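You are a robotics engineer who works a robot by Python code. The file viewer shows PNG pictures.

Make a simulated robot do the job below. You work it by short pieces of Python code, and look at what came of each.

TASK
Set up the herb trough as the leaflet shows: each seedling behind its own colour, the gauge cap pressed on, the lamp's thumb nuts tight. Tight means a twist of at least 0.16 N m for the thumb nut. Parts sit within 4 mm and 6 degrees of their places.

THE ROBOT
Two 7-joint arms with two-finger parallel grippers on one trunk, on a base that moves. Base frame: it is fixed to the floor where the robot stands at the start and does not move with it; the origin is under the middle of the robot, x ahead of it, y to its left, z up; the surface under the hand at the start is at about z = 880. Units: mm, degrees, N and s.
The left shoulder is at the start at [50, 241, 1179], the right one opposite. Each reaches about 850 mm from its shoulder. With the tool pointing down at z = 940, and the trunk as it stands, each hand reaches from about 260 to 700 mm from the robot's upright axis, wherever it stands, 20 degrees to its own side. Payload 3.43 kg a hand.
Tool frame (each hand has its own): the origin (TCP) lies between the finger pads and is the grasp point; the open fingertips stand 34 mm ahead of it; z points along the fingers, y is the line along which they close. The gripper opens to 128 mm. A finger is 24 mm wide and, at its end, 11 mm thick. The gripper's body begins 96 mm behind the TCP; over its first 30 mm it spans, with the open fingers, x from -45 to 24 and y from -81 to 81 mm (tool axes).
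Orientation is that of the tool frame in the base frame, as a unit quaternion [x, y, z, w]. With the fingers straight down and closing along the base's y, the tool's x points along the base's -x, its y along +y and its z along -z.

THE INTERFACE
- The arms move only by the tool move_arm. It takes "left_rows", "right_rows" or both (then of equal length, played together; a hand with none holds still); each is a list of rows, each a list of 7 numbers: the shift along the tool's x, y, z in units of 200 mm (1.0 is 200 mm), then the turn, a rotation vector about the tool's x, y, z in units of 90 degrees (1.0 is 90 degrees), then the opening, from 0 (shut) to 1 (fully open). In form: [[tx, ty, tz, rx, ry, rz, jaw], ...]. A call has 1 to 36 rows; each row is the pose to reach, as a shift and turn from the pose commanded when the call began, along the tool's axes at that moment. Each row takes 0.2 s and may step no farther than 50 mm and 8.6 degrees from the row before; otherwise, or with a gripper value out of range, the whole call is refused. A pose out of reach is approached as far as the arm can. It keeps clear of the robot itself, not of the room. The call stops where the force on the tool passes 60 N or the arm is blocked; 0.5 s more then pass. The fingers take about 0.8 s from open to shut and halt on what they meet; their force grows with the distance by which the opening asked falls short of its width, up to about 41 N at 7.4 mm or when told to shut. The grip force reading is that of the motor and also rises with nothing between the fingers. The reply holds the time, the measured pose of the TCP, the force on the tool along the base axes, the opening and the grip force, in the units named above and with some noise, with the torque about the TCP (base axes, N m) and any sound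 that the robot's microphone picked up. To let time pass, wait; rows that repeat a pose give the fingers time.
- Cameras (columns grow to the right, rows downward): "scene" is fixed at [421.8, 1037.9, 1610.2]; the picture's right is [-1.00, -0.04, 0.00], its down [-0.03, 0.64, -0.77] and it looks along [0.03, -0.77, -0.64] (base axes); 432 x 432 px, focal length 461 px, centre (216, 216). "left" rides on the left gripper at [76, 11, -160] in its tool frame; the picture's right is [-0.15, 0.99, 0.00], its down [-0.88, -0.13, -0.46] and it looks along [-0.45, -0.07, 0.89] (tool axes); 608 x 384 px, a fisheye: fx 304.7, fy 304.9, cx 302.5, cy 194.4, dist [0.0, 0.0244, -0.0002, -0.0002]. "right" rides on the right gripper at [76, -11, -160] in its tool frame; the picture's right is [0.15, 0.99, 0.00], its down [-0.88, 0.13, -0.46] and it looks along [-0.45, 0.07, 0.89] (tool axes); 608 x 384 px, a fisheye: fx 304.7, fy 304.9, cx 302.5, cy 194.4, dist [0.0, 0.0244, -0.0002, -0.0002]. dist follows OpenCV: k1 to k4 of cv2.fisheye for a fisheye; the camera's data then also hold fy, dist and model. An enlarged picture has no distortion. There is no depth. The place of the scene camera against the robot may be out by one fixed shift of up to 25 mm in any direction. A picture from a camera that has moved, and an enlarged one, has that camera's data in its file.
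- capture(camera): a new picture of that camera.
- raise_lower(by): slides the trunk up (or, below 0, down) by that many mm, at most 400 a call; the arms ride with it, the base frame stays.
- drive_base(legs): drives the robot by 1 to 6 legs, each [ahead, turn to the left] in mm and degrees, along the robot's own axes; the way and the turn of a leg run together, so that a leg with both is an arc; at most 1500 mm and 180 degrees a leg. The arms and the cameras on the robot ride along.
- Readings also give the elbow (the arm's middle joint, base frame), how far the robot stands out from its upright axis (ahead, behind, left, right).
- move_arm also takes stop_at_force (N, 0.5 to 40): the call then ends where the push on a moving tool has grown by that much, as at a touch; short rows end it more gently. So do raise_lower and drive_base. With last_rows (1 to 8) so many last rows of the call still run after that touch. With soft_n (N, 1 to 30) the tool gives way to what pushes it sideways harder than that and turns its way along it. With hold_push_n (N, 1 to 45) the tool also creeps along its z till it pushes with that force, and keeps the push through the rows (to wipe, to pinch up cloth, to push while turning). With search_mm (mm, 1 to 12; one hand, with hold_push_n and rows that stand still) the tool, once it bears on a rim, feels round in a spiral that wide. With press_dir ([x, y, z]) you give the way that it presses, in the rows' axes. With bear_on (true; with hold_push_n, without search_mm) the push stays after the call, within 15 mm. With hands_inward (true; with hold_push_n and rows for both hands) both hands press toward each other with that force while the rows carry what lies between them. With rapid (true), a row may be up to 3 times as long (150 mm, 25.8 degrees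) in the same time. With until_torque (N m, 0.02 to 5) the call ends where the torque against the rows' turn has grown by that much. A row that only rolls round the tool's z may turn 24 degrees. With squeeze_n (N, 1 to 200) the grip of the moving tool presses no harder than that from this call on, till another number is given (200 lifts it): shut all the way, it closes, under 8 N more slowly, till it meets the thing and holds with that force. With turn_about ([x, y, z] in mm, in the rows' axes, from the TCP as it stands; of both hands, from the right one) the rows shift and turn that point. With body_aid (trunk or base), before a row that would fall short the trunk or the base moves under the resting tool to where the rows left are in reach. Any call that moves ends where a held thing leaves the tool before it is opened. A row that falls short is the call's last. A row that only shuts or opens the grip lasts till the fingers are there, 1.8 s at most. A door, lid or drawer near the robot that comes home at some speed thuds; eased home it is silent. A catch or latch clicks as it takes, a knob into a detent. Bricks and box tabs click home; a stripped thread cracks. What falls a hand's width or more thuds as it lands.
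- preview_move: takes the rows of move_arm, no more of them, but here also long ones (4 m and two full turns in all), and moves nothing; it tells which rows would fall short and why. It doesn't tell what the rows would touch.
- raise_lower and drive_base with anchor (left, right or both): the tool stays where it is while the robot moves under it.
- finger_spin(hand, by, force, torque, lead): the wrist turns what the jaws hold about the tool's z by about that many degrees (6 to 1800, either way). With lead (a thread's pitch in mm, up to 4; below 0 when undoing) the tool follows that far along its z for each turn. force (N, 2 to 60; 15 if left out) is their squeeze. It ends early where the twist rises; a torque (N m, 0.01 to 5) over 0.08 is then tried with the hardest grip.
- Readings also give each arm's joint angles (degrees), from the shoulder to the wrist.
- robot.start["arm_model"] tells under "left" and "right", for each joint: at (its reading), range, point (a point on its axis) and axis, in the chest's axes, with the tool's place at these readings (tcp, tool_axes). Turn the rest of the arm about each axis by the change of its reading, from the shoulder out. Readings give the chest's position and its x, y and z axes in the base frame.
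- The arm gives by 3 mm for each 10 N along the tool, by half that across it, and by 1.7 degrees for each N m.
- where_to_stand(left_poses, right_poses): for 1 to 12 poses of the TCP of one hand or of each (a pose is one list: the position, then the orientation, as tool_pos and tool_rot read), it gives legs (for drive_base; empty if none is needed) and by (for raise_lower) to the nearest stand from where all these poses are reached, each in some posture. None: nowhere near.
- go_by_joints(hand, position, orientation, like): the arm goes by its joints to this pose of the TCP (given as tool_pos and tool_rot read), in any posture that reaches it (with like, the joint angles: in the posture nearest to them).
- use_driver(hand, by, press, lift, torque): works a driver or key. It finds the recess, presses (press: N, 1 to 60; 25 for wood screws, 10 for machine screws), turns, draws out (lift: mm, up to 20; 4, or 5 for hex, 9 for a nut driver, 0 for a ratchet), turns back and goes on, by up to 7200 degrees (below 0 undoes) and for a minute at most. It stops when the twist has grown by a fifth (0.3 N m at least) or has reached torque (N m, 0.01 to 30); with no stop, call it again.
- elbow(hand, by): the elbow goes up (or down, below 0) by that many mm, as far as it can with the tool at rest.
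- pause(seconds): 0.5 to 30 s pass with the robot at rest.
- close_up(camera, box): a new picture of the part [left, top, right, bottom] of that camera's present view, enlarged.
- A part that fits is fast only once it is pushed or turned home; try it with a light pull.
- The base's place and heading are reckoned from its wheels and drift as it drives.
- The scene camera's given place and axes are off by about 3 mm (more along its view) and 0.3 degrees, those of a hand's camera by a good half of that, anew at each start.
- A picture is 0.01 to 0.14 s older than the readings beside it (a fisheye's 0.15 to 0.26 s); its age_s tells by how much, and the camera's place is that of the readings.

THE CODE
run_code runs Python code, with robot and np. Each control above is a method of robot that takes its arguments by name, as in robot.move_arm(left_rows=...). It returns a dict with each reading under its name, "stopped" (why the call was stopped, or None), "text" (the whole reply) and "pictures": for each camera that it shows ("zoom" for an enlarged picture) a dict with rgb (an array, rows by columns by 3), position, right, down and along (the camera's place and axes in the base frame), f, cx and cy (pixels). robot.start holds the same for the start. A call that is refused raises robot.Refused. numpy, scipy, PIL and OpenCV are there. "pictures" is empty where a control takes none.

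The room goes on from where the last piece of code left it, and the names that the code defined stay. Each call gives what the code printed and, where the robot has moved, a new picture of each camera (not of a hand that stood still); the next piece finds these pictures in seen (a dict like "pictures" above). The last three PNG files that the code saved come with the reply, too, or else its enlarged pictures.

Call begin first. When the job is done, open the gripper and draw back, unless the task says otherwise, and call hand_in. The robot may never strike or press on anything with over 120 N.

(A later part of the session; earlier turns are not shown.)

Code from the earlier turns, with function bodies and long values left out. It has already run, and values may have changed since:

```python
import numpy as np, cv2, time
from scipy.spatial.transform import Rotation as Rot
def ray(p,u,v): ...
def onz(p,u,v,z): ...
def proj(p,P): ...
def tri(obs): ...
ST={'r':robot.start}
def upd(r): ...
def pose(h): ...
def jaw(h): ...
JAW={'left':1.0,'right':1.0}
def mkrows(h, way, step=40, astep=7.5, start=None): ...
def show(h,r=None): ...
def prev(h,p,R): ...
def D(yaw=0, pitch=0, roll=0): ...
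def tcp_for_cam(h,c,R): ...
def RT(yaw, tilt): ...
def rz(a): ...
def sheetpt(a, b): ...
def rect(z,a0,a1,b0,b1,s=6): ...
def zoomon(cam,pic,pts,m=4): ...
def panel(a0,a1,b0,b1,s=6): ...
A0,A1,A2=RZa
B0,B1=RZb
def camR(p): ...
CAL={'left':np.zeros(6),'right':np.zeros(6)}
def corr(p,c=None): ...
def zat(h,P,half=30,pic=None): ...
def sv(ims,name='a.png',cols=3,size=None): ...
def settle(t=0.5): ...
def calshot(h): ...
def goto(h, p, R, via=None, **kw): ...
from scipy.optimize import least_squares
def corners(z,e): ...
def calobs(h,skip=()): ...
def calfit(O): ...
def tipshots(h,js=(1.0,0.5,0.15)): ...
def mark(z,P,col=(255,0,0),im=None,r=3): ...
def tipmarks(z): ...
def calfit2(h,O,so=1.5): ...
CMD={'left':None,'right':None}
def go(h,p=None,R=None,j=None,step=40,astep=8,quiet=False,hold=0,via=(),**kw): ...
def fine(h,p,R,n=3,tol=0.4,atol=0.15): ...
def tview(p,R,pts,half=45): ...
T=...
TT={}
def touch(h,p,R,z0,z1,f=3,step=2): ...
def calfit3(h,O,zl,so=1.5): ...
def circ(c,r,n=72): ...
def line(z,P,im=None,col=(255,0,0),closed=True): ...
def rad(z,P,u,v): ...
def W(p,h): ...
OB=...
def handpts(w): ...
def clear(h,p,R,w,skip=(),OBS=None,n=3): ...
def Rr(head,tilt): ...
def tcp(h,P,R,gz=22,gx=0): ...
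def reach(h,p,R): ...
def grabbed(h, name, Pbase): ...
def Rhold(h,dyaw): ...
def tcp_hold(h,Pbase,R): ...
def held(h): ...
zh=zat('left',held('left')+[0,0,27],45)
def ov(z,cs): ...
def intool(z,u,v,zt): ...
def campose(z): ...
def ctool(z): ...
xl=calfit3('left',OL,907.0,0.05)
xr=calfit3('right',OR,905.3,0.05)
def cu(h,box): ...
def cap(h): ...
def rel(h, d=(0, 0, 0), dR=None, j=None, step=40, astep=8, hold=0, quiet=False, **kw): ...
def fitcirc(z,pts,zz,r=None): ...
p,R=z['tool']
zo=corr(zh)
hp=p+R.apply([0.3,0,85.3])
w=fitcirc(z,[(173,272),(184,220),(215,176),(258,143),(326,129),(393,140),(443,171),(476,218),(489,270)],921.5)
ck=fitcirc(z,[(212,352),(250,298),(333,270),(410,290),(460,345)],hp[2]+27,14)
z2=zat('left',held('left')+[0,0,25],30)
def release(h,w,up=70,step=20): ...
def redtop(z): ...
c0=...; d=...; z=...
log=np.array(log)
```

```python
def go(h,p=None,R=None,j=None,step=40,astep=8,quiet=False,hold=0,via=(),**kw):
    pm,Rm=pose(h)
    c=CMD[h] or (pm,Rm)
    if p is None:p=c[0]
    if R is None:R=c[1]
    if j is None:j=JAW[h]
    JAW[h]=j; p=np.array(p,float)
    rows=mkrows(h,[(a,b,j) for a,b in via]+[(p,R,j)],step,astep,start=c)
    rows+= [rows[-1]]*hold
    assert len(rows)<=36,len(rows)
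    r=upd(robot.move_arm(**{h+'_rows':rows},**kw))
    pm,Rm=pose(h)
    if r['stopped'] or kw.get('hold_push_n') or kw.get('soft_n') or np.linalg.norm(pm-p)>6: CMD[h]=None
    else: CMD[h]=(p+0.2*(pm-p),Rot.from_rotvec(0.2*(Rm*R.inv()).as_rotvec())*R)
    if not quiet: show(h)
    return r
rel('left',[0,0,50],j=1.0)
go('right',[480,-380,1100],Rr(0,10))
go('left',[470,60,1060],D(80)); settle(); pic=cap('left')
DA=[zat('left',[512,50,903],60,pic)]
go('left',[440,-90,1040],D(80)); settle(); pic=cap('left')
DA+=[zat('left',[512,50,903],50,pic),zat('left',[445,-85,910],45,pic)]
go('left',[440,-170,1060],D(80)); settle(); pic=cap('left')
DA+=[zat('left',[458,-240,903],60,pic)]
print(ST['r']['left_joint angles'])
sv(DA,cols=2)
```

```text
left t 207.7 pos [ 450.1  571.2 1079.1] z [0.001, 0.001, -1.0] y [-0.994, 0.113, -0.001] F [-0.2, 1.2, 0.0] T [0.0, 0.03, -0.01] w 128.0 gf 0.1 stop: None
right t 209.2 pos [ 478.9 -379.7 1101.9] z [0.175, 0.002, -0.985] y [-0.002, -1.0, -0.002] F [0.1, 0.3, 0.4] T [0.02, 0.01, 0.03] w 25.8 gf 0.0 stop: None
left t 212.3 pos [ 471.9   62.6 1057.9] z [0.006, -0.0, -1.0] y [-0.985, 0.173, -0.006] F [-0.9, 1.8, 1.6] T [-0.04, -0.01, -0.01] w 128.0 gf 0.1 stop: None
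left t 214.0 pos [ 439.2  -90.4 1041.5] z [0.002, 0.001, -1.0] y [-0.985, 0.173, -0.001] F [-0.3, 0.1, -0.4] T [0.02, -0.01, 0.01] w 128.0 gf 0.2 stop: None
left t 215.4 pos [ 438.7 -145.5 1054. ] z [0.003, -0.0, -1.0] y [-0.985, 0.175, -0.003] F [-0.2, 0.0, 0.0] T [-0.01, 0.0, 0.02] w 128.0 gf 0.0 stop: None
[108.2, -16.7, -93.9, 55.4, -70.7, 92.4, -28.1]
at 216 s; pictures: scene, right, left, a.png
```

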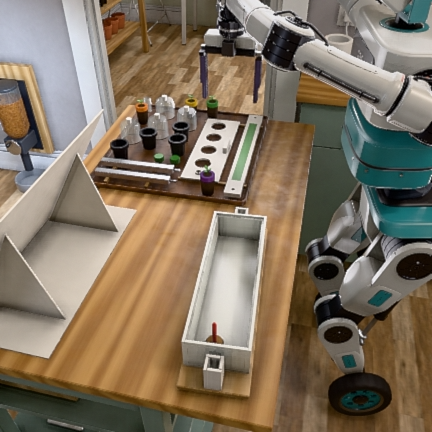

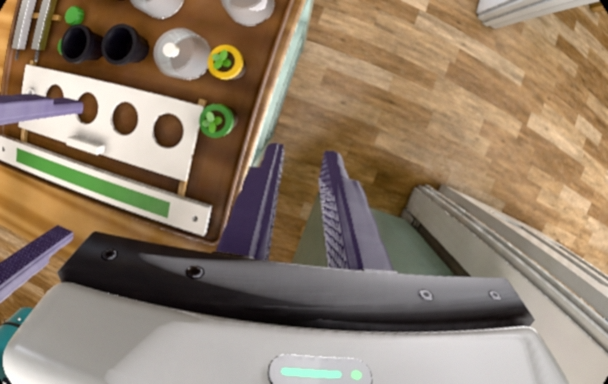

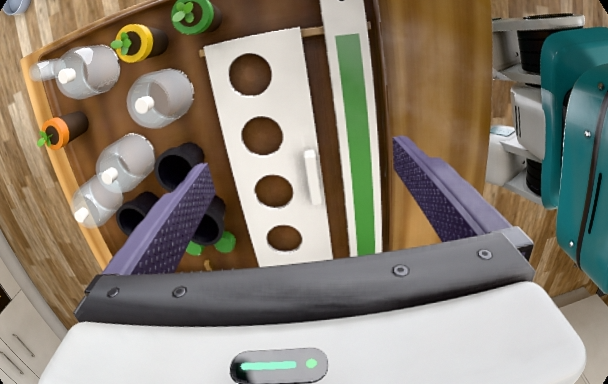

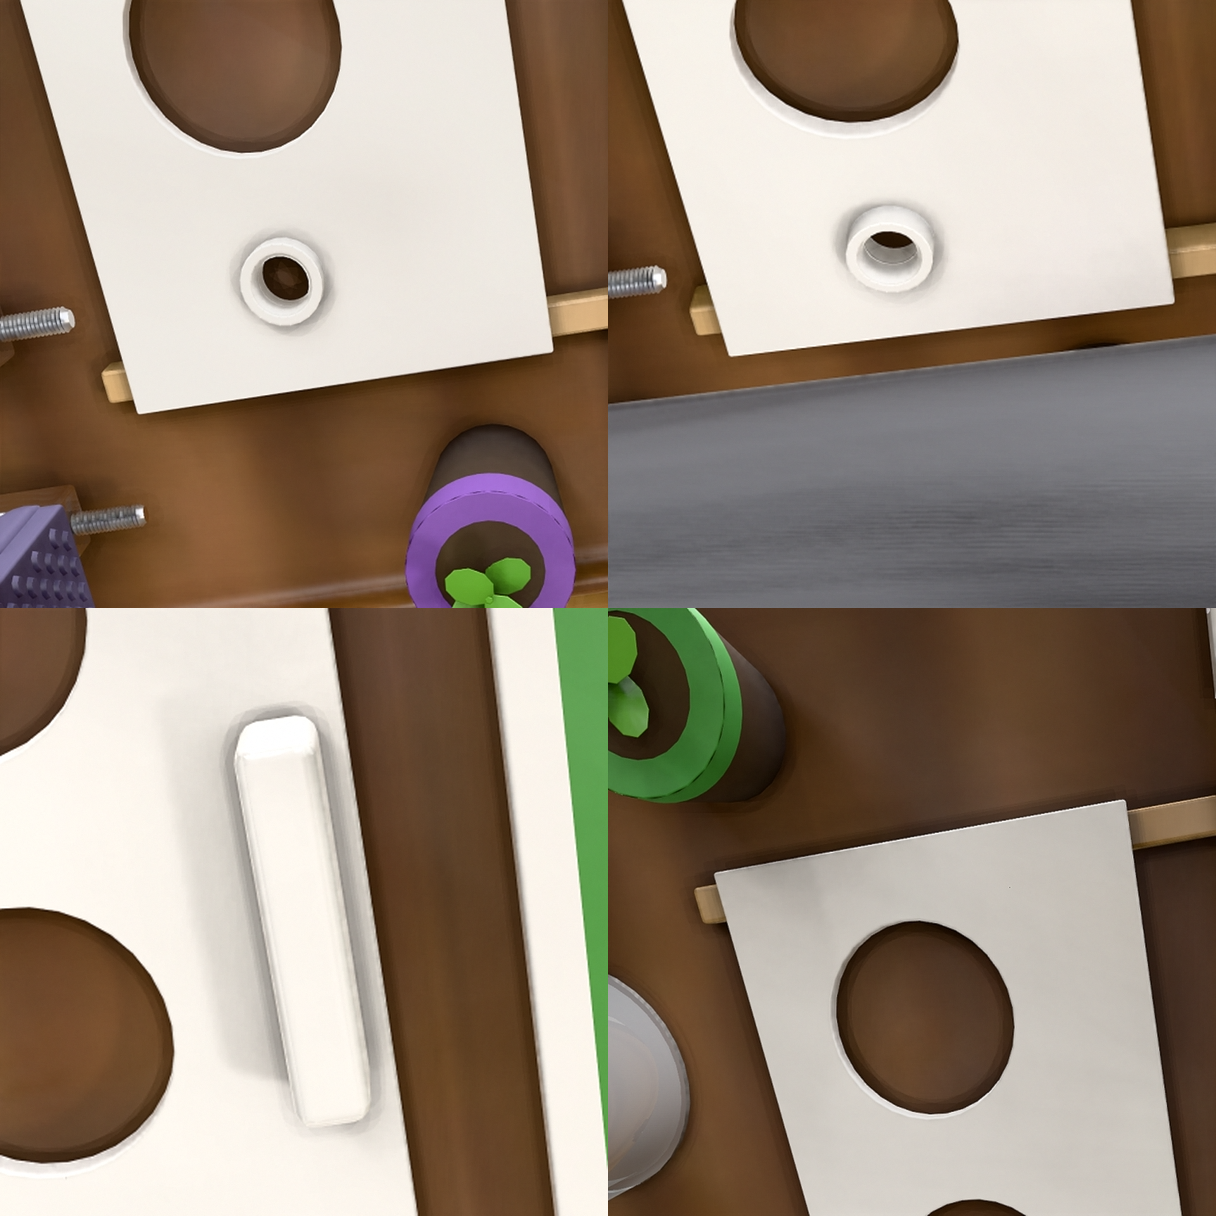

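```python
a,b,c,d=DA
print(tri([(a,137,414),(b,121,356)]),tri([(a,553,351),(b,565,303)]),tri([(a,282,283),(b,281,255)]))
zd=901
DC=np.array([onz(a,137,414,zd),onz(a,553,351,zd),onz(d,518,191,zd),onz(d,107,264,zd)]);print(DC)
print([np.linalg.norm(DC[i]-DC[(i+1)%4]).round(1) for i in range(4)])
et=(DC[0]+DC[1]-DC[2]-DC[3]);et/=np.linalg.norm(et);es=np.array([et[1],-et[0],0]);dc=DC.mean(0);print(dc,np.degrees(np.arctan2(es[1],es[0])))
def dk(P): return np.array([(P-dc)@es,(P-dc)@et,P[2]])
print('boss',dk(onz(a,282,283,908)),fitcirc(a,[(240,283),(282,326),(324,283),(282,241)],908),fitcirc(a,[(251,283),(282,314),(313,283),(282,252)],908))
h4=fitcirc(a,[(124,40),(160,127),(240,157),(315,118),(342,45)],zd);print(dk(h4[0]),h4[1])
h1=fitcirc(d,[(224,410),(310,313),(406,412),(325,510)],zd);print(dk(h1[0]),h1[1])
h3=fitcirc(c,[(25,299),(120,327),(174,440),(140,530),(40,570)],zd);print(dk(h3[0]),h3[1])
for u,v in((236,155),(316,145),(303,521),(368,512)): print([dk(onz(c,u,v,zz)).round(1).tolist() for zz in (915,919)])
for u,v in((243,117),(308,108)): print(dk(onz(c,u,v,zd)))
print(tri([(W(A2,'right'),84,147),(W(B1,'right'),41,330)]))
```

```text
(array([561.1,  56.7, 898.8]), array([0.9, 0.9])) (array([462.8,  73.2, 899.2]), array([0.6, 0.6])) (array([515.3,  38.1, 904.6]), array([0.7, 0.7]))
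[[ 561.2   56.1  901. ]
 [ 463.3   72.6  901. ]
 [ 409.5 -241.1  901. ]
 [ 507.2 -257.9  901. ]]
[np.float64(99.3), np.float64(318.2), np.float64(99.1), np.float64(318.7)]
[485.3 -92.6 901. ] -9.739297688959248
boss [  7.5 133.2 908. ] (array([515.3,  37.7, 908. ]), np.float64(9.31628110747919), array([-0.,  0., -0.,  0.])) (array([515.3,  37.5, 908. ]), np.float64(6.8334213670641795), array([ 0., -0.,  0., -0.]))
[  8.5  84.3 901. ] 22.86507980009384
[   8.2 -119.3  901. ] 22.860178933638203
[  6.5  16.  901. ] 23.202359505475695
[[-35.2, -26.1, 915.0], [-35.5, -26.9, 919.0]]
[[-46.9, -25.8, 915.0], [-47.0, -26.5, 919.0]]
[[-35.7, 31.4, 915.0], [-36.0, 29.9, 919.0]]
[[-46.1, 31.4, 915.0], [-46.3, 29.9, 919.0]]
[-36.  -28.9 901. ]
[-45.9 -28.7 901. ]
(array([ 440.7, -115.7,  909.6]), array([0.9, 0.9]))
at 216 s; pictures: none, as the robot has not moved
```

```python
HP=dc+es*(-41)+et*0; R=D(90-9.7)
go('left',[HP[0],HP[1],990],R,j=30/128,hold=1); settle()
z=zat('left',[HP[0],HP[1],912],50)
def rectpts(c,es,et,s0,s1,t0,t1,zz): return np.array([c+es*s+et*t+[0,0,zz-c[2]] for s,t in((s0,t0),(s1,t0),(s1,t1),(s0,t1))])
im=line(z,rectpts(dc,es,et,-47,-35,-29,29,921),col=(255,0,0));line(z,rectpts(dc,es,et,-47,-35,-29,29,900),im,(0,0,255));line(z,rectpts(dc,es,et,-49.7,49.7,-100,100,900),im,(0,255,255))
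p,R_=z['tool'];print(p,pose('left')[0]); sv([im])
```

```text
left t 217.2 pos [446.1 -83.7 990.9] z [0.0, 0.003, -1.0] y [-0.986, 0.168, 0.0] F [0.5, -0.7, -0.6] T [0.0, -0.02, 0.0] w 112.7 gf 0.1 stop: None
[444.7 -83.9 990.4] [446.1 -84.2 990.8]
at 219 s; pictures: scene, left, a.png
```

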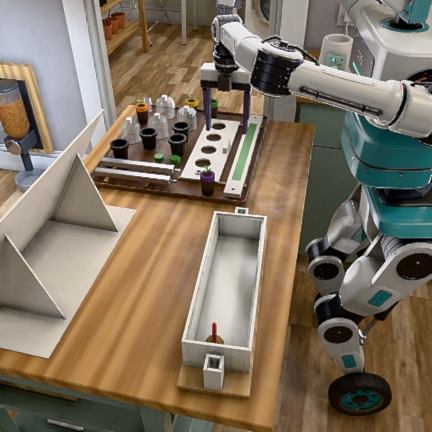

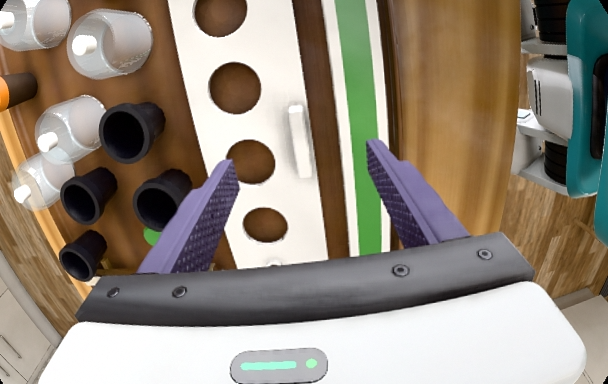

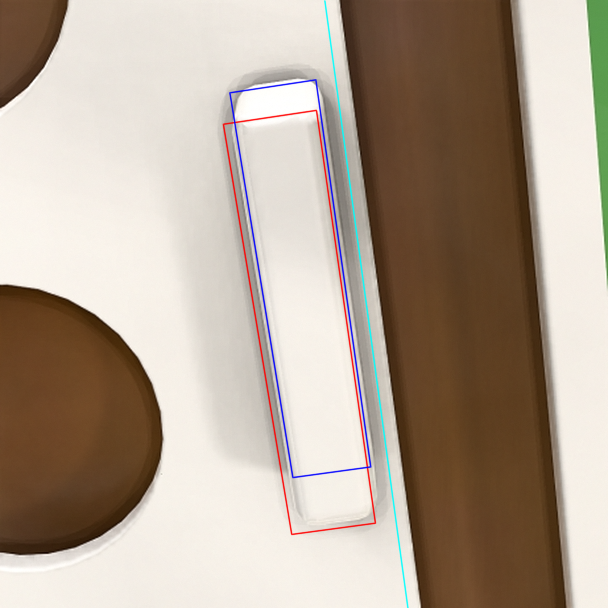

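```python
print(jaw('left')); settle(1.0); print(jaw('left'))
for u,v in((341,0),(421,607)): print(dk(onz(z,u,v,900)))
for u,v in((235,125),(319,119),(297,523),(373,515)): print(dk(onz(z,u,v,919)))
for u,v in((243,86),(310,78)): print(dk(onz(z,u,v,900)))
for u,v in((328,0),(415,607)): print(dk(onz(c,u,v,900)))
print(ST['r']['text'])
```

```text
101.4
41.4
[-51.9 -38.9 900. ]
[-51.8  53.9 900. ]
[-36.3 -28.3 919. ]
[-47.1 -27.5 919. ]
[-35.9  28.2 919. ]
[-46.8  28.6 919. ]
[-36.9 -29.6 900. ]
[-46.2 -29.4 900. ]
[-51.2 -43.3 900. ]
[-50.8  55.6 900. ]
time_s: 221.9
left_tool_pos: [446.1, -84.2, 990.8]
left_tool_rot: [-0.646, 0.764, 0.002, -0.002]
left_ft_force: [0.2, 0.7, -0.5]
left_mean force: [-0.07, -0.06, -0.17]
left_torque: [-0.01, -0.02, -0.01]
left_grip_width: 41.4
left_gripper_force: 0.0
left_joint angles: [102.8, -4.0, -98.3, 72.5, -74.7, 85.4, -24.7]
left_elbow: [354.6, 200.8, 1247.5]
right_tool_pos: [478.9, -379.4, 1102.5]
right_tool_rot: [0.996, 0.0, 0.087, 0.0]
right_ft_force: [0.1, 0.6, 0.6]
right_mean force: [-0.11, -0.09, 0.03]
right_torque: [-0.01, 0.02, -0.01]
right_grip_width: 25.8
right_gripper_force: 0.1
right_joint angles: [130.3, 63.4, -114.9, 95.5, -76.7, 91.4, 29.4]
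right_elbow: [175.0, -508.4, 1272.0]
trunk travel left (down, up): [-352.0, 49.0]
robot x, y, heading: [-0.9, 1.3, 0.3]
stands out: [548.0, 280.0, 295.0, 577.0]
chest position: [-0.2, 0.1, 1180.9]
chest axes: [[1.0, 0.0, 0.0], [0.0, 1.0, 0.0], [0.0, 0.0, 1.0]]
at 222 s; pictures: scene, left
```

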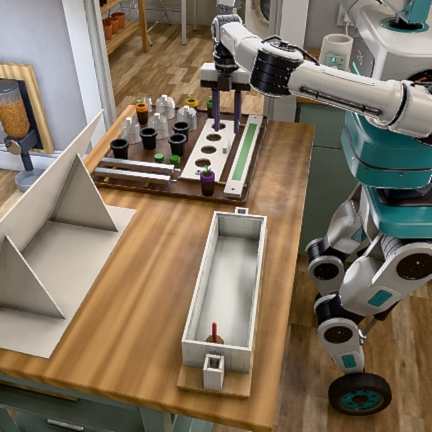

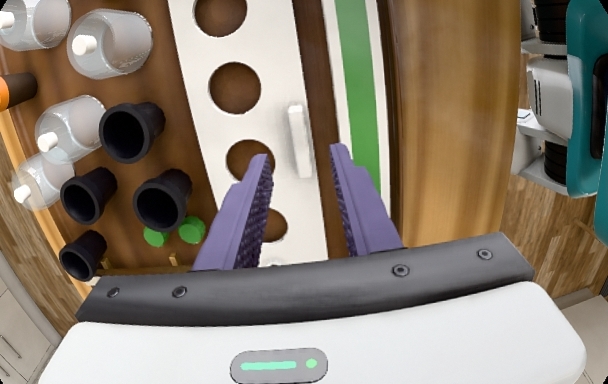

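```python
def setjaw(h,w,**kw):
    for i in range(4):
        rel(h,j=min(1,w/128),quiet=True,**kw)
        if abs(jaw(h)-w)<1.5: break
    print('jaw',h,jaw(h))
def grip(h,sq):
    rel(h,j=0,quiet=True,squeeze_n=sq)
    for i in range(5):
        w=jaw(h); settle()
        if abs(jaw(h)-w)<0.3 and ST['r'][h+'_gripper_force']>3: break
    show(h)
def servo(h,z,target,R=None,**kw):
    # brings the TCP (as the picture z has it) to target by a relative move
    p,Rz_=z['tool']; return rel(h,np.array(target)-p,dR=(R*Rz_.inv() if R is not None else None),**kw)
setjaw('left',28,squeeze_n=200)
HP=dc+es*(-41.5)
servo('left',z,[HP[0],HP[1],960],D(90-9.7),step=15)
rel('left',[0,0,-21],step=5,stop_at_force=4)
z1_=zat('left',[HP[0],HP[1],910],60)
grip('left',200)
zg=cap('left'); zg1=zat('left',[HP[0],HP[1],910],75)
rel('left',[0,0,25],step=8); settle(); print(ST['r']['left_mean force'],ST['r']['left_torque'])
zg2=cu('left',[150,0,400,250])
sv([z1_,zg1,zg2])
```

```text
jaw left 27.9
left t 223.8 pos [445.2 -86.5 959.9] z [0.002, 0.001, -1.0] y [-0.984, 0.176, -0.001] F [1.1, 0.5, 0.6] T [-0.02, -0.01, 0.01] w 27.9 gf 0.1 stop: None
left t 225.3 pos [443.8 -86.7 940.5] z [0.002, 0.001, -1.0] y [-0.984, 0.176, -0.001] F [-0.7, -0.7, 0.5] T [0.0, -0.01, -0.03] w 27.9 gf 0.0 stop: None
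left t 226.5 pos [443.8 -86.7 940.5] z [0.003, 0.003, -1.0] y [-0.984, 0.176, -0.003] F [0.1, -0.5, 0.4] T [0.04, 0.06, 0.0] w 11.3 gf 41.3 stop: None
left t 227.6 pos [445.3 -86.5 965. ] z [0.0, 0.0, -1.0] y [-0.984, 0.176, 0.0] F [0.0, 0.3, -1.5] T [-0.02, 0.03, 0.01] w 11.3 gf 40.9 stop: None
[0.07, -0.01, -1.22] [0.0, 0.07, 0.01]
at 228 s; pictures: scene, left, a.png
```

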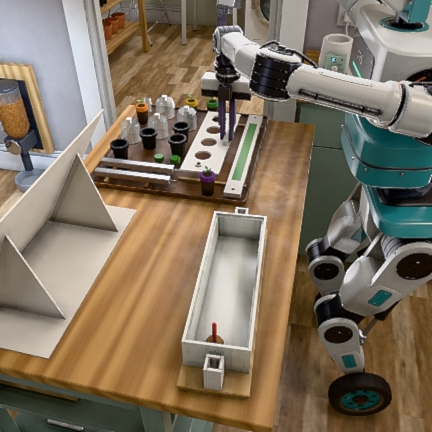

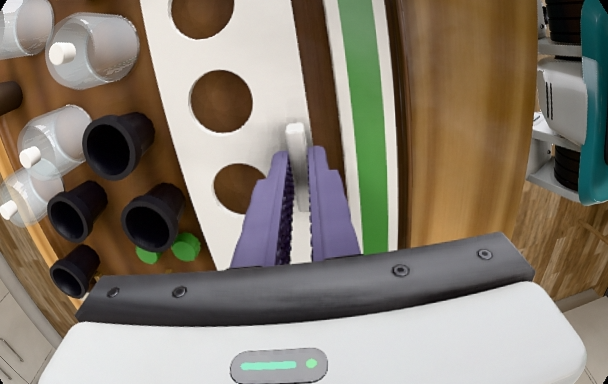

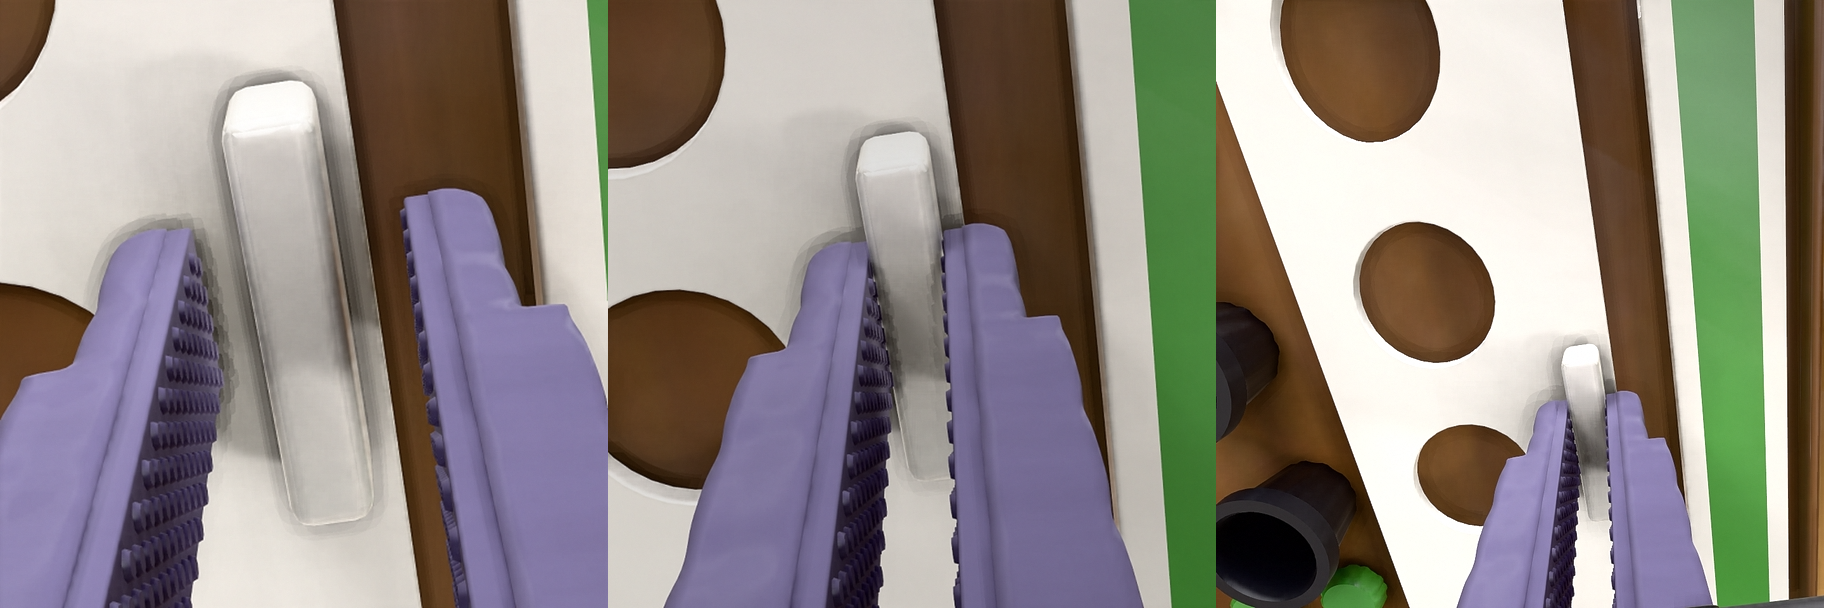

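```python
oc=np.array([TT[k] for k in('F_far_out','F_near_out','N_near_out','N_far_out')]);TC=oc.mean(0);TC[2]=962
ET=oc[0]+oc[1]-oc[2]-oc[3];ET[2]=0;ET/=np.linalg.norm(ET);ES=np.array([ET[1],-ET[0],0]);TYAW=np.degrees(np.arctan2(ES[1],ES[0]));print(TC,TYAW)
def tr(s,t,z): return np.r_[(TC+ES*s+ET*t)[:2],z]
def trc(P): P=np.array(P);return np.array([(P-TC)@ES,(P-TC)@ET,P[2]])
for k in TT: print(k,trc(TT[k]))
# deck top at tool z = 940-900
rel('left',[0,0,95],step=20)
R=D(90+TYAW)
go('left',tr(-39.6,0,1055),R,step=25)
go('left',tr(-39.6,0,1032),R,step=10,hold=1); settle()
print(ST['r']['left_elbow'])
R2=Rr(60,30)
p2=tr(0,-260,1060); print(p2,reach('right',p2,R2))
```

```text
[427.  438.5 962. ] -6.7969161896044605
F_near_out [-55.5 164.7 962.8]
F_far_out [ 55.5 165.  962. ]
F_near_in [-50.5 159.4 959.5]
F_far_in [ 50.6 160.  959. ]
Fs_near_tip [-14.  200.9 949.2]
Fs_far_tip [ 13.2 201.1 949.3]
Fs_near_base [-14.3 173.1 949.3]
Fs_far_base [ 13.6 172.7 948.1]
N_near_out [ -54.9 -165.2  963.9]
N_far_out [  54.9 -164.5  964.6]
N_near_in [ -49.8 -159.9  961.1]
N_far_in [  50.  -159.6  961.6]
Ns_near_tip [ -12.7 -203.1  946.6]
Ns_far_tip [  14.5 -201.2  949.8]
Ns_near_base [ -13.2 -173.   948.3]
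Ns_far_base [  14.3 -173.1  949.6]
well [  8.1 133.2 921.5]
wellbot [  7.9 133.2 900.2]
board [ 59.1 203.5 892.9]
board2 [ -58.4 -203.8  893.4]
ledge [-46.5 156.4 956.6]
left t 229.6 pos [ 445.6  -86.6 1060.3] z [0.0, 0.0, -1.0] y [-0.984, 0.176, 0.0] F [0.2, 0.8, -1.5] T [-0.01, 0.1, 0.0] w 11.3 gf 40.8 stop: None
left t 234.5 pos [ 388.2  443.2 1056.8] z [-0.001, 0.001, -1.0] y [-0.993, 0.121, 0.001] F [-0.4, 0.2, -0.7] T [-0.02, 0.04, -0.01] w 11.3 gf 41.3 stop: None
left t 235.4 pos [ 389.4  442.7 1032.7] z [-0.003, 0.0, -1.0] y [-0.993, 0.117, 0.003] F [-0.4, 0.1, -2.4] T [0.01, 0.03, 0.0] w 11.3 gf 41.5 stop: None
[114.5, 544.8, 1204.8]
[ 396.2  180.3 1060. ] ok
at 236 s; pictures: scene, left
```

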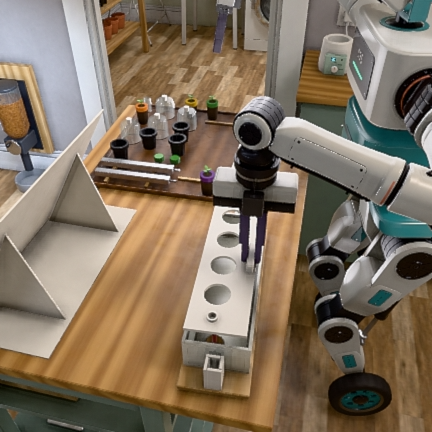

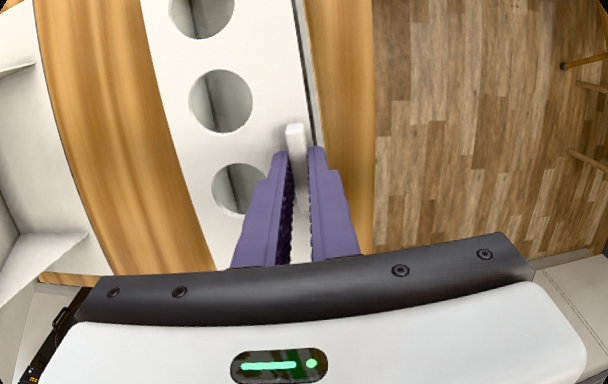

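```python
R2=Rr(70,30);p2=tr(0,-255,1050); print(reach('right',p2,R2))
go('right',[450,-100,1080],Rr(30,25),j=1.0,squeeze_n=200)
go('right',p2,R2); settle()
zr=zat('right',tr(0,-160,975),65)
SC=robot.capture(camera='scene')['pictures']['scene']
def zsc(P,half=36):
    u,v=proj(SC,P)[0]; return robot.close_up(camera='scene',box=[int(u-half),int(v-half),int(u+half),int(v+half)])['pictures']['zoom']
zs=robot.close_up(camera='scene',box=[175,295,260,380])['pictures']['zoom']
zl=cu('left',[150,0,400,250])
sv([zr,zs,zl])
```

```text
ok
right t 238.1 pos [ 450.3  -97.8 1080.2] z [0.368, 0.21, -0.906] y [0.502, -0.865, 0.003] F [0.3, -0.3, 0.0] T [-0.03, 0.0, 0.01] w 127.5 gf 0.0 stop: None
right t 240.3 pos [ 396.2  185.4 1049.4] z [0.164, 0.469, -0.868] y [0.941, -0.339, -0.005] F [-0.6, -0.3, -0.6] T [0.0, -0.01, 0.0] w 127.5 gf 0.0 stop: None
at 241 s; pictures: scene, right, a.png
```

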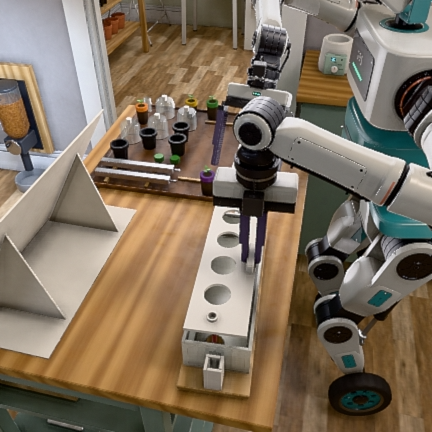

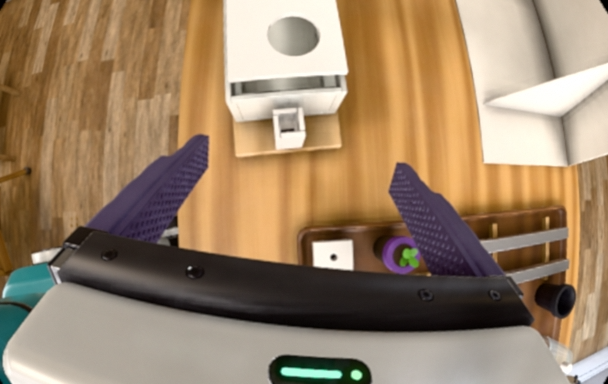

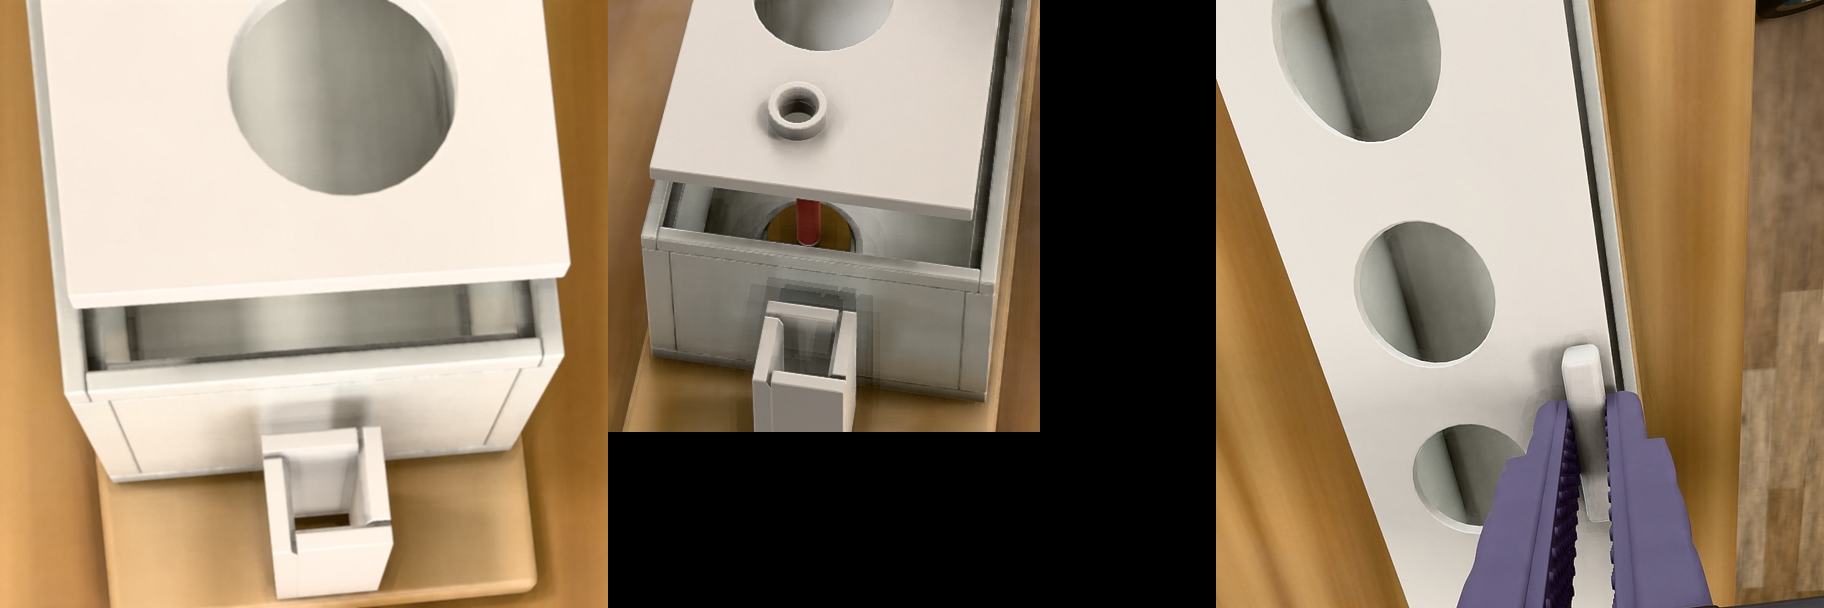

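```python
def endcheck(z,tro,dek,zds):
    t=np.array([trc(onz(z,u,v,962)) for u,v in tro]); print('trough',t.round(1).tolist(),'w',np.linalg.norm(t[0]-t[1]).round(1))
    for zd in zds:
        d=np.array([trc(onz(z,u,v,zd)) for u,v in dek]); o=d.mean(0)-t.mean(0); print(' deck',zd,d.round(1).tolist(),'w',np.linalg.norm(d[0]-d[1]).round(1),'ds',o[0].round(2),'dt(end)',o[1].round(2))
endcheck(zr,[(66,394),(565,356)],[(69,295),(570,263)],(990,992,994))
endcheck(zs,[(34,238),(388,284)],[(42,168),(364,208)],(990,992,994))
print(trc(zl['tool'][0]),trc(pose('left')[0]))
for u,v in((1564-1216,0),(1609-1216,340)): print('deck edge',trc(onz(zl,u,v,992)))
for u,v in((1590-1216,0),(1635-1216,380)): print('trough out',trc(onz(zl,u,v,962)))
for u,v in((0,80),(1403-1216,607)): print('deck far edge',trc(onz(zl,u,v,992)))
```

```text
trough [[-54.3, -163.8, 962.0], [56.6, -163.7, 962.0]] w 110.9
 deck 990 [[-47.5, -155.0, 990.0], [52.2, -155.6, 990.0]] w 99.7 ds 1.15 dt(end) 8.43
 deck 992 [[-47.2, -156.0, 992.0], [51.6, -156.6, 992.0]] w 98.8 ds 1.01 dt(end) 7.5
 deck 994 [[-46.9, -156.9, 994.0], [51.0, -157.5, 994.0]] w 98.0 ds 0.88 dt(end) 6.56
trough [[51.7, 153.8, 962.0], [-64.0, 153.0, 962.0]] w 115.8
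 deck 990 [[49.3, 146.6, 990.0], [-54.3, 145.5, 990.0]] w 103.7 ds 3.66 dt(end) -7.36
 deck 992 [[48.9, 148.0, 992.0], [-54.4, 147.0, 992.0]] w 103.3 ds 3.42 dt(end) -5.91
 deck 994 [[48.5, 149.5, 994.0], [-54.5, 148.4, 994.0]] w 103.0 ds 3.19 dt(end) -4.47
[ -38.1    0.2 1034. ] [ -37.9   -0.5 1032.7]
deck edge [ -48.6 -119.9  992. ]
deck edge [-48.2 -27.7 992. ]
trough out [ -56.4 -125.4  962. ]
trough out [-56.1  -3.2 962. ]
deck far edge [  51.6 -116.6  992. ]
deck far edge [ 53.7  71.4 992. ]
at 241 s; pictures: none, as the robot has not moved
```

```python
from scipy.ndimage import map_coordinates, gaussian_filter
def edges(z,P,closed=False,rng=8,sign=0,chan=None,sig=1.0,thr=2):
    # P: points along a 3D curve. returns measured edge pixels near its projection
    uv=proj(z,P); tg=(np.roll(uv,-1,0)-np.roll(uv,1,0)) if closed else np.gradient(uv,axis=0)
    n=np.stack([tg[:,1],-tg[:,0]],1); n/=np.linalg.norm(n,axis=1)[:,None]
    im=z['rgb'].astype(float); g=im.mean(2) if chan is None else im@np.array(chan,float)
    g=gaussian_filter(g,sig); s=np.arange(-rng,rng+.01,.25); H,W=g.shape; out=[];idx=[]
    for i in range(len(uv)):
        q=uv[i]+s[:,None]*n[i]
        if q[:,0].min()<1 or q[:,1].min()<1 or q[:,0].max()>W-1 or q[:,1].max()>H-1: continue
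        pr=map_coordinates(g,[q[:,1]-.5,q[:,0]-.5],order=3 if False else 1); d=np.gradient(pr)*4
        d=np.convolve(d,np.ones(5)/5,'same'); d=np.abs(d) if sign==0 else d*sign
        k=np.argmax(d)
        if d[k]<thr or k<2 or k>len(s)-3: continue
        lo,hi=max(0,k-5),min(len(s),k+6); w=np.clip(d[lo:hi]-0.5*d[k],0,None)
        out.append(uv[i]+(s[lo:hi]@w/w.sum())*n[i]); idx.append(i)
    return np.array(out),np.array(idx)
def seg(a,b,n=30): return np.linspace(np.array(a,float),np.array(b,float),n)
now=cap('left')
for pic in (zg,now):
    p,R=pic['tool']; out=[]
    for y in(10.3,-89.3):
        P=p+R.apply(seg([110,y,40.5],[20 if y>0 else -70,y,40.5],10))
        e,i=edges(pic,P,rng=3,sig=.6)
        print(y,np.array([intool(pic,u,v,40.5)[:2] for u,v in e]).T.round(1).tolist())
obs=[(zs,34,238,tr(55.3,165,962)),(zs,388,284,tr(-55.3,165,962)),(zs,189,374,tr(-1+14.5*0,201,948.5))]
zs2=robot.close_up(camera='scene',box=[200,180,285,265])['pictures']['zoom']
sv([zs2,zs])
```

```text
10.3 [[100.0, 90.0, 80.0, 70.0, 60.0, 50.0, 40.0, 30.0, 20.0], [9.9, 10.0, 10.0, 10.0, 9.9, 10.0, 10.0, 10.0, 10.1]]
-89.3 [[110.0, 90.0, 70.0, 50.0, 30.0, 10.0, -10.0, -29.9, -50.0, -69.9], [-89.6, -89.6, -89.5, -89.4, -89.4, -89.3, -89.3, -89.0, -89.1, -88.9]]
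10.3 [[100.0, 90.0, 80.0, 70.0, 60.0, 50.0, 40.0, 30.0, 20.0], [10.1, 10.2, 10.2, 10.1, 10.1, 10.1, 10.3, 10.1, 10.2]]
-89.3 [[110.0, 90.0, 70.0, 50.0, 30.0, 10.0, -10.0, -30.0, -50.0, -69.9], [-89.3, -89.3, -89.4, -89.3, -89.3, -89.2, -89.2, -89.2, -89.3, -89.1]]
at 241 s; pictures: a.png
```

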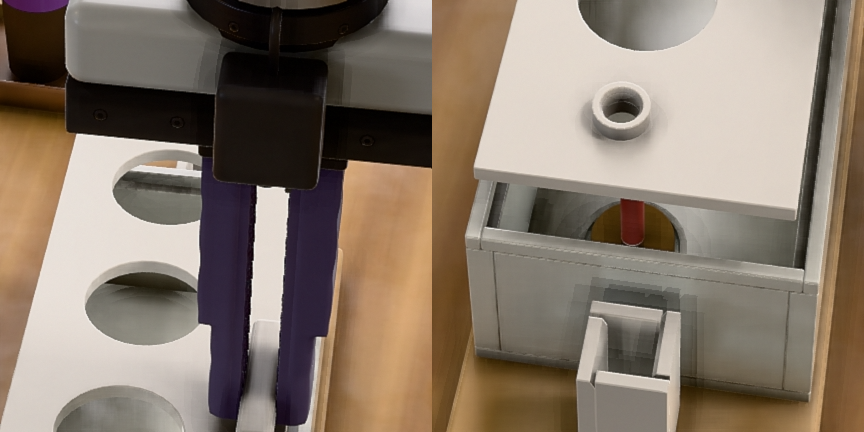

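```python
rel('left',ES*(-2.2)+ET*(-1.0),dR=rz(0.2),hold=1)
rel('left',[0,0,-22],step=3,stop_at_force=2.5); settle()
def look3():
    global zr,zs,zl
    zr=zat('right',tr(0,-160,965),62); zs=robot.close_up(camera='scene',box=[178,300,258,380])['pictures']['zoom']; zl=cu('left',[150,0,400,250])
    big=dict(zs); 
    sv([zr,cv2.resize(zs['rgb'],(864,864),interpolation=cv2.INTER_CUBIC),zl]); print(trc(zl['tool'][0]),trc(pose('left')[0]))
look3()
```

```text
left t 241.3 pos [ 385.1  442.9 1034. ] z [-0.001, 0.004, -1.0] y [-0.993, 0.121, 0.002] F [-0.3, 0.3, -1.9] T [-0.01, 0.04, 0.04] w 11.3 gf 41.3 stop: None
left t 243.2 pos [ 386.4  442.5 1010.3] z [-0.003, 0.003, -1.0] y [-0.993, 0.121, 0.003] F [-0.7, 0.1, -1.7] T [0.01, 0.05, 0.01] w 11.3 gf 40.5 stop: None
[ -41.1   -0.9 1011.3] [ -40.9   -0.9 1010.5]
at 244 s; pictures: scene, left
```

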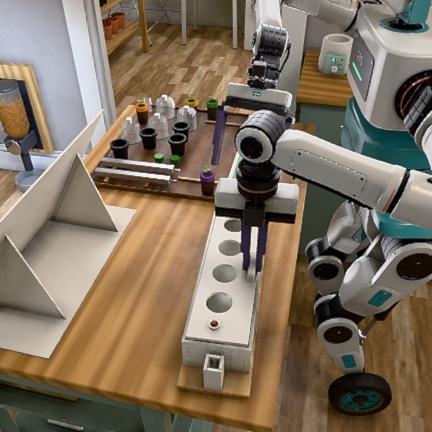

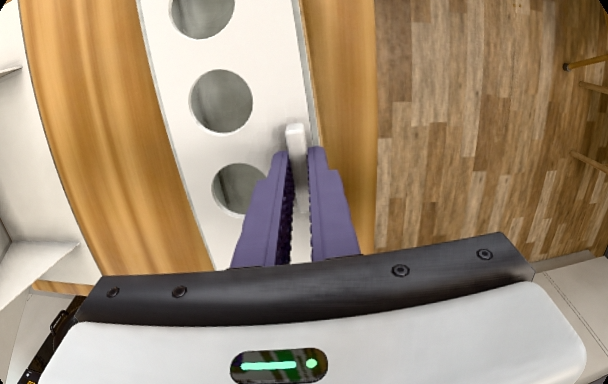

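```python
sv([zr,zl],'b.png'); sv([cv2.resize(zs['rgb'],(864,864),interpolation=cv2.INTER_CUBIC)],'c.png')
```

```text
at 244 s; pictures: b.png, c.png
```

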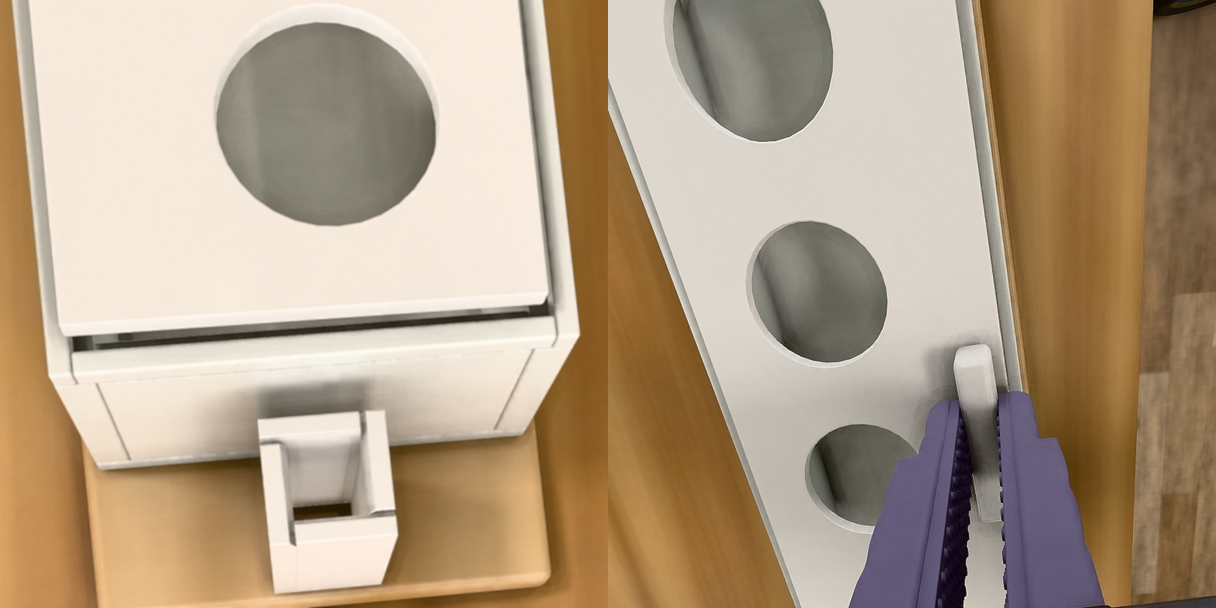

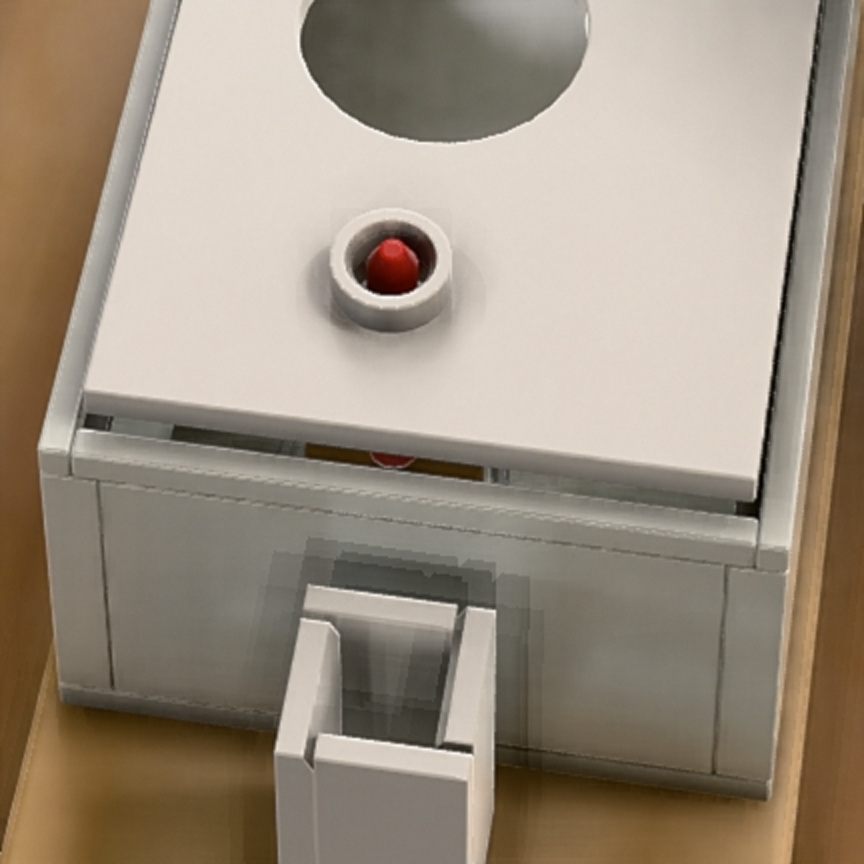

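```python
endcheck(zr,[(48,376),(580,334)],[(58,322),(549,290)],(968,970,972))
endcheck(zs,[(39/2,450/2),(790/2,548/2)],[(85/2,391/2),(755/2,480/2)],(968,970,972))
```

```text
trough [[-54.8, -163.9, 962.0], [56.5, -163.5, 962.0]] w 111.3
 deck 968 [[-50.9, -155.4, 968.0], [49.4, -156.1, 968.0]] w 100.3 ds -1.58 dt(end) 7.95
 deck 970 [[-50.6, -156.2, 970.0], [48.9, -157.0, 970.0]] w 99.5 ds -1.68 dt(end) 7.09
 deck 972 [[-50.3, -157.1, 972.0], [48.4, -157.8, 972.0]] w 98.7 ds -1.78 dt(end) 6.24
trough [[51.9, 153.5, 962.0], [-63.7, 152.8, 962.0]] w 115.6
 deck 968 [[46.0, 146.0, 968.0], [-57.4, 145.8, 968.0]] w 103.4 ds 0.21 dt(end) -7.23
 deck 970 [[45.6, 147.4, 970.0], [-57.5, 147.2, 970.0]] w 103.1 ds -0.01 dt(end) -5.83
 deck 972 [[45.3, 148.8, 972.0], [-57.5, 148.6, 972.0]] w 102.8 ds -0.23 dt(end) -4.44
at 244 s; pictures: none, as the robot has not moved
```

```python
rel('left',ES*0.85+ET*(-0.8),dR=rz(0.3),hold=1)
rel('left',[0,0,-14],step=1,stop_at_force=4); r=settle(); print(r['left_mean force'],r['left_torque'])
def look3():
    global zr,zs,zl
    zr=zat('right',tr(0,-160,965),62); zs=robot.close_up(camera='scene',box=[178,300,258,380])['pictures']['zoom']; zl=cu('left',[150,0,400,250])
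    sv([zr,zl],'b.png'); sv([cv2.resize(zs['rgb'],(864,864),interpolation=cv2.INTER_CUBIC)],'c.png'); print(trc(zl['tool'][0]),trc(pose('left')[0]))
look3()
```

```text
left t 244.4 pos [ 386.9  441.9 1011.6] z [-0.005, 0.003, -1.0] y [-0.994, 0.11, 0.006] F [-0.9, -0.4, -0.9] T [-0.01, 0.02, 0.0] w 11.3 gf 41.1 stop: None
left t 247.3 pos [ 385.6  442.2 1002.7] z [0.003, 0.003, -1.0] y [-0.994, 0.11, -0.003] F [-0.1, 1.4, 0.4] T [0.01, -0.04, -0.03] w 11.3 gf 41.1 stop: stopped in row 12 (left hand): the force on the tool changed by as much as was asked; the commanded pose now lies on the row's line, as far along as the tool got
[-0.55, 0.29, 0.21] [0.0, 0.01, 0.01]
[ -40.5   -1.  1002.4] [ -41.5   -1.2 1002.7]
at 248 s; pictures: scene, left, b.png, c.png
```

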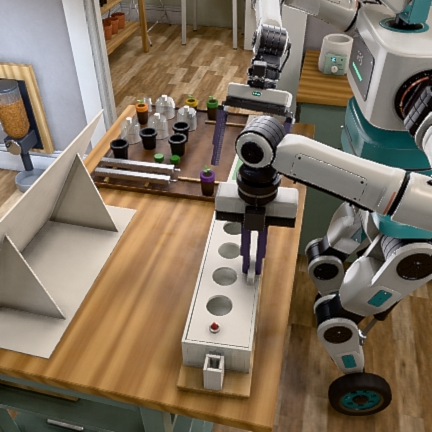

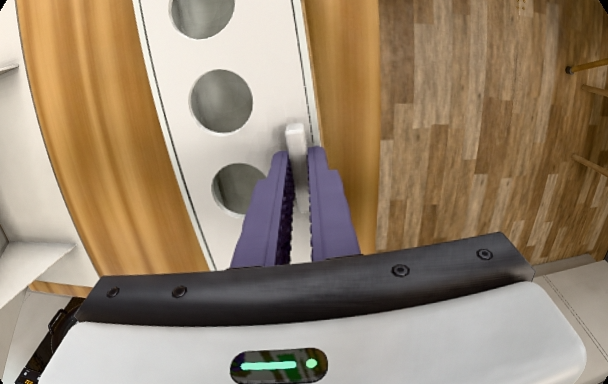

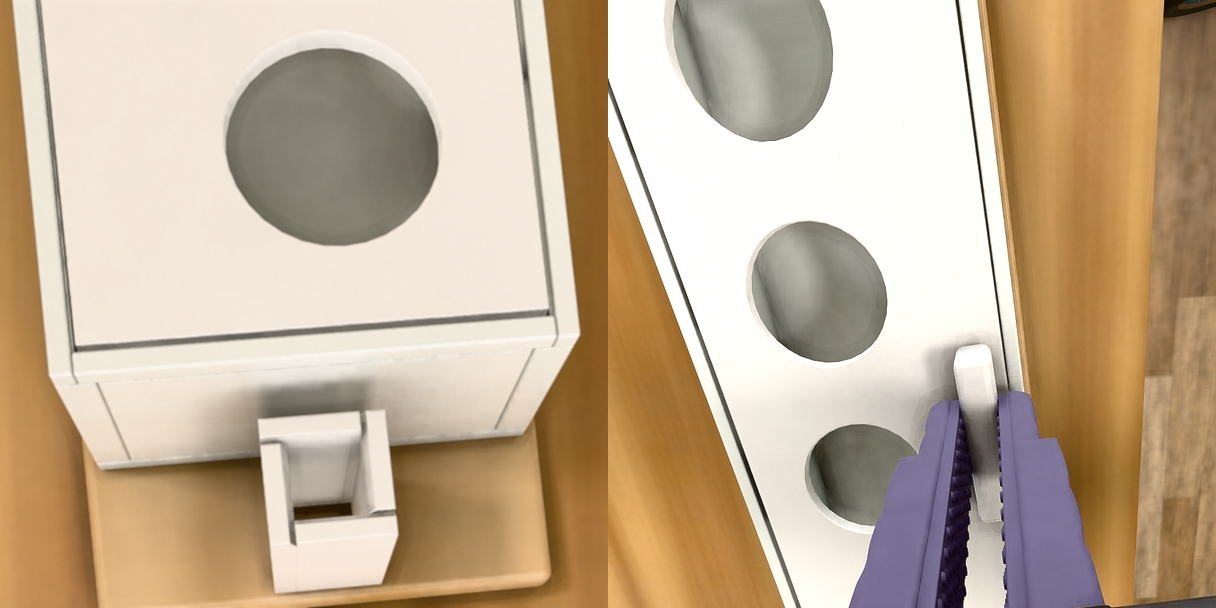

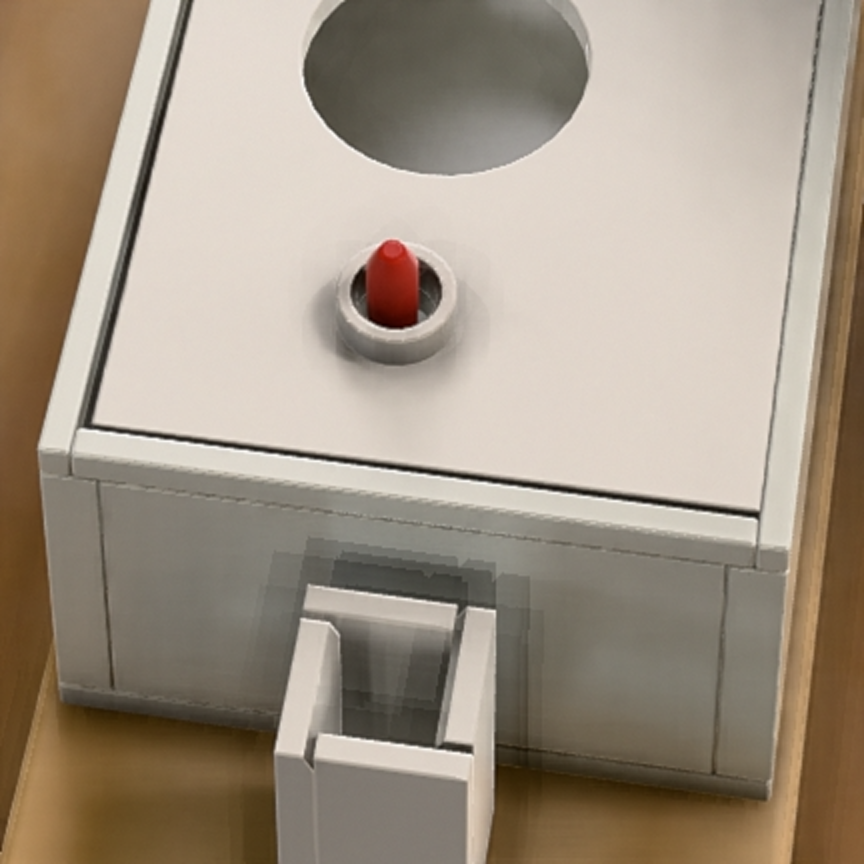

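```python
release('left',26,90)
go('right',[500,-100,1080],Rr(20,25),j=36/128)
for hd in(-10,0,10,20):
    R=Rr(hd,25);p=tcp('right',[709.7,-330,915],R);print(hd,p,clear('right',p,R,38,('cap',)),reach('right',p,R))
```

```text
opened 26.1
left t 250.5 pos [ 387.   443.1 1092.1] z [0.004, 0.001, -1.0] y [-0.994, 0.11, -0.004] F [0.7, -0.1, 0.3] T [0.0, 0.0, 0.0] w 26.1 gf 0.0 stop: None
right t 252.7 pos [ 500.3 -100.  1081.1] z [0.393, 0.147, -0.908] y [0.343, -0.939, -0.003] F [0.1, -0.2, -0.4] T [0.01, 0.0, 0.02] w 35.4 gf 0.0 stop: None
-10 [ 700.5 -328.4  934.9] ([(16.6, 'dome2'), (19.1, 'orange'), (68.8, 'yellow')], 'lowest', np.float64(899.1)) ok
0 [ 700.4 -330.   934.9] ([(12.2, 'dome2'), (22.6, 'orange'), (65.3, 'yellow')], 'lowest', np.float64(899.1)) ok
10 [ 700.5 -331.6  934.9] ([(6.6, 'dome2'), (22.4, 'orange'), (58.9, 'yellow')], 'lowest', np.float64(899.1)) ok
20 [ 701.  -333.2  934.9] ([(2.0, 'dome2'), (23.5, 'orange'), (51.9, 'yellow')], 'lowest', np.float64(899.1)) ok
at 253 s; pictures: scene, right, left
```

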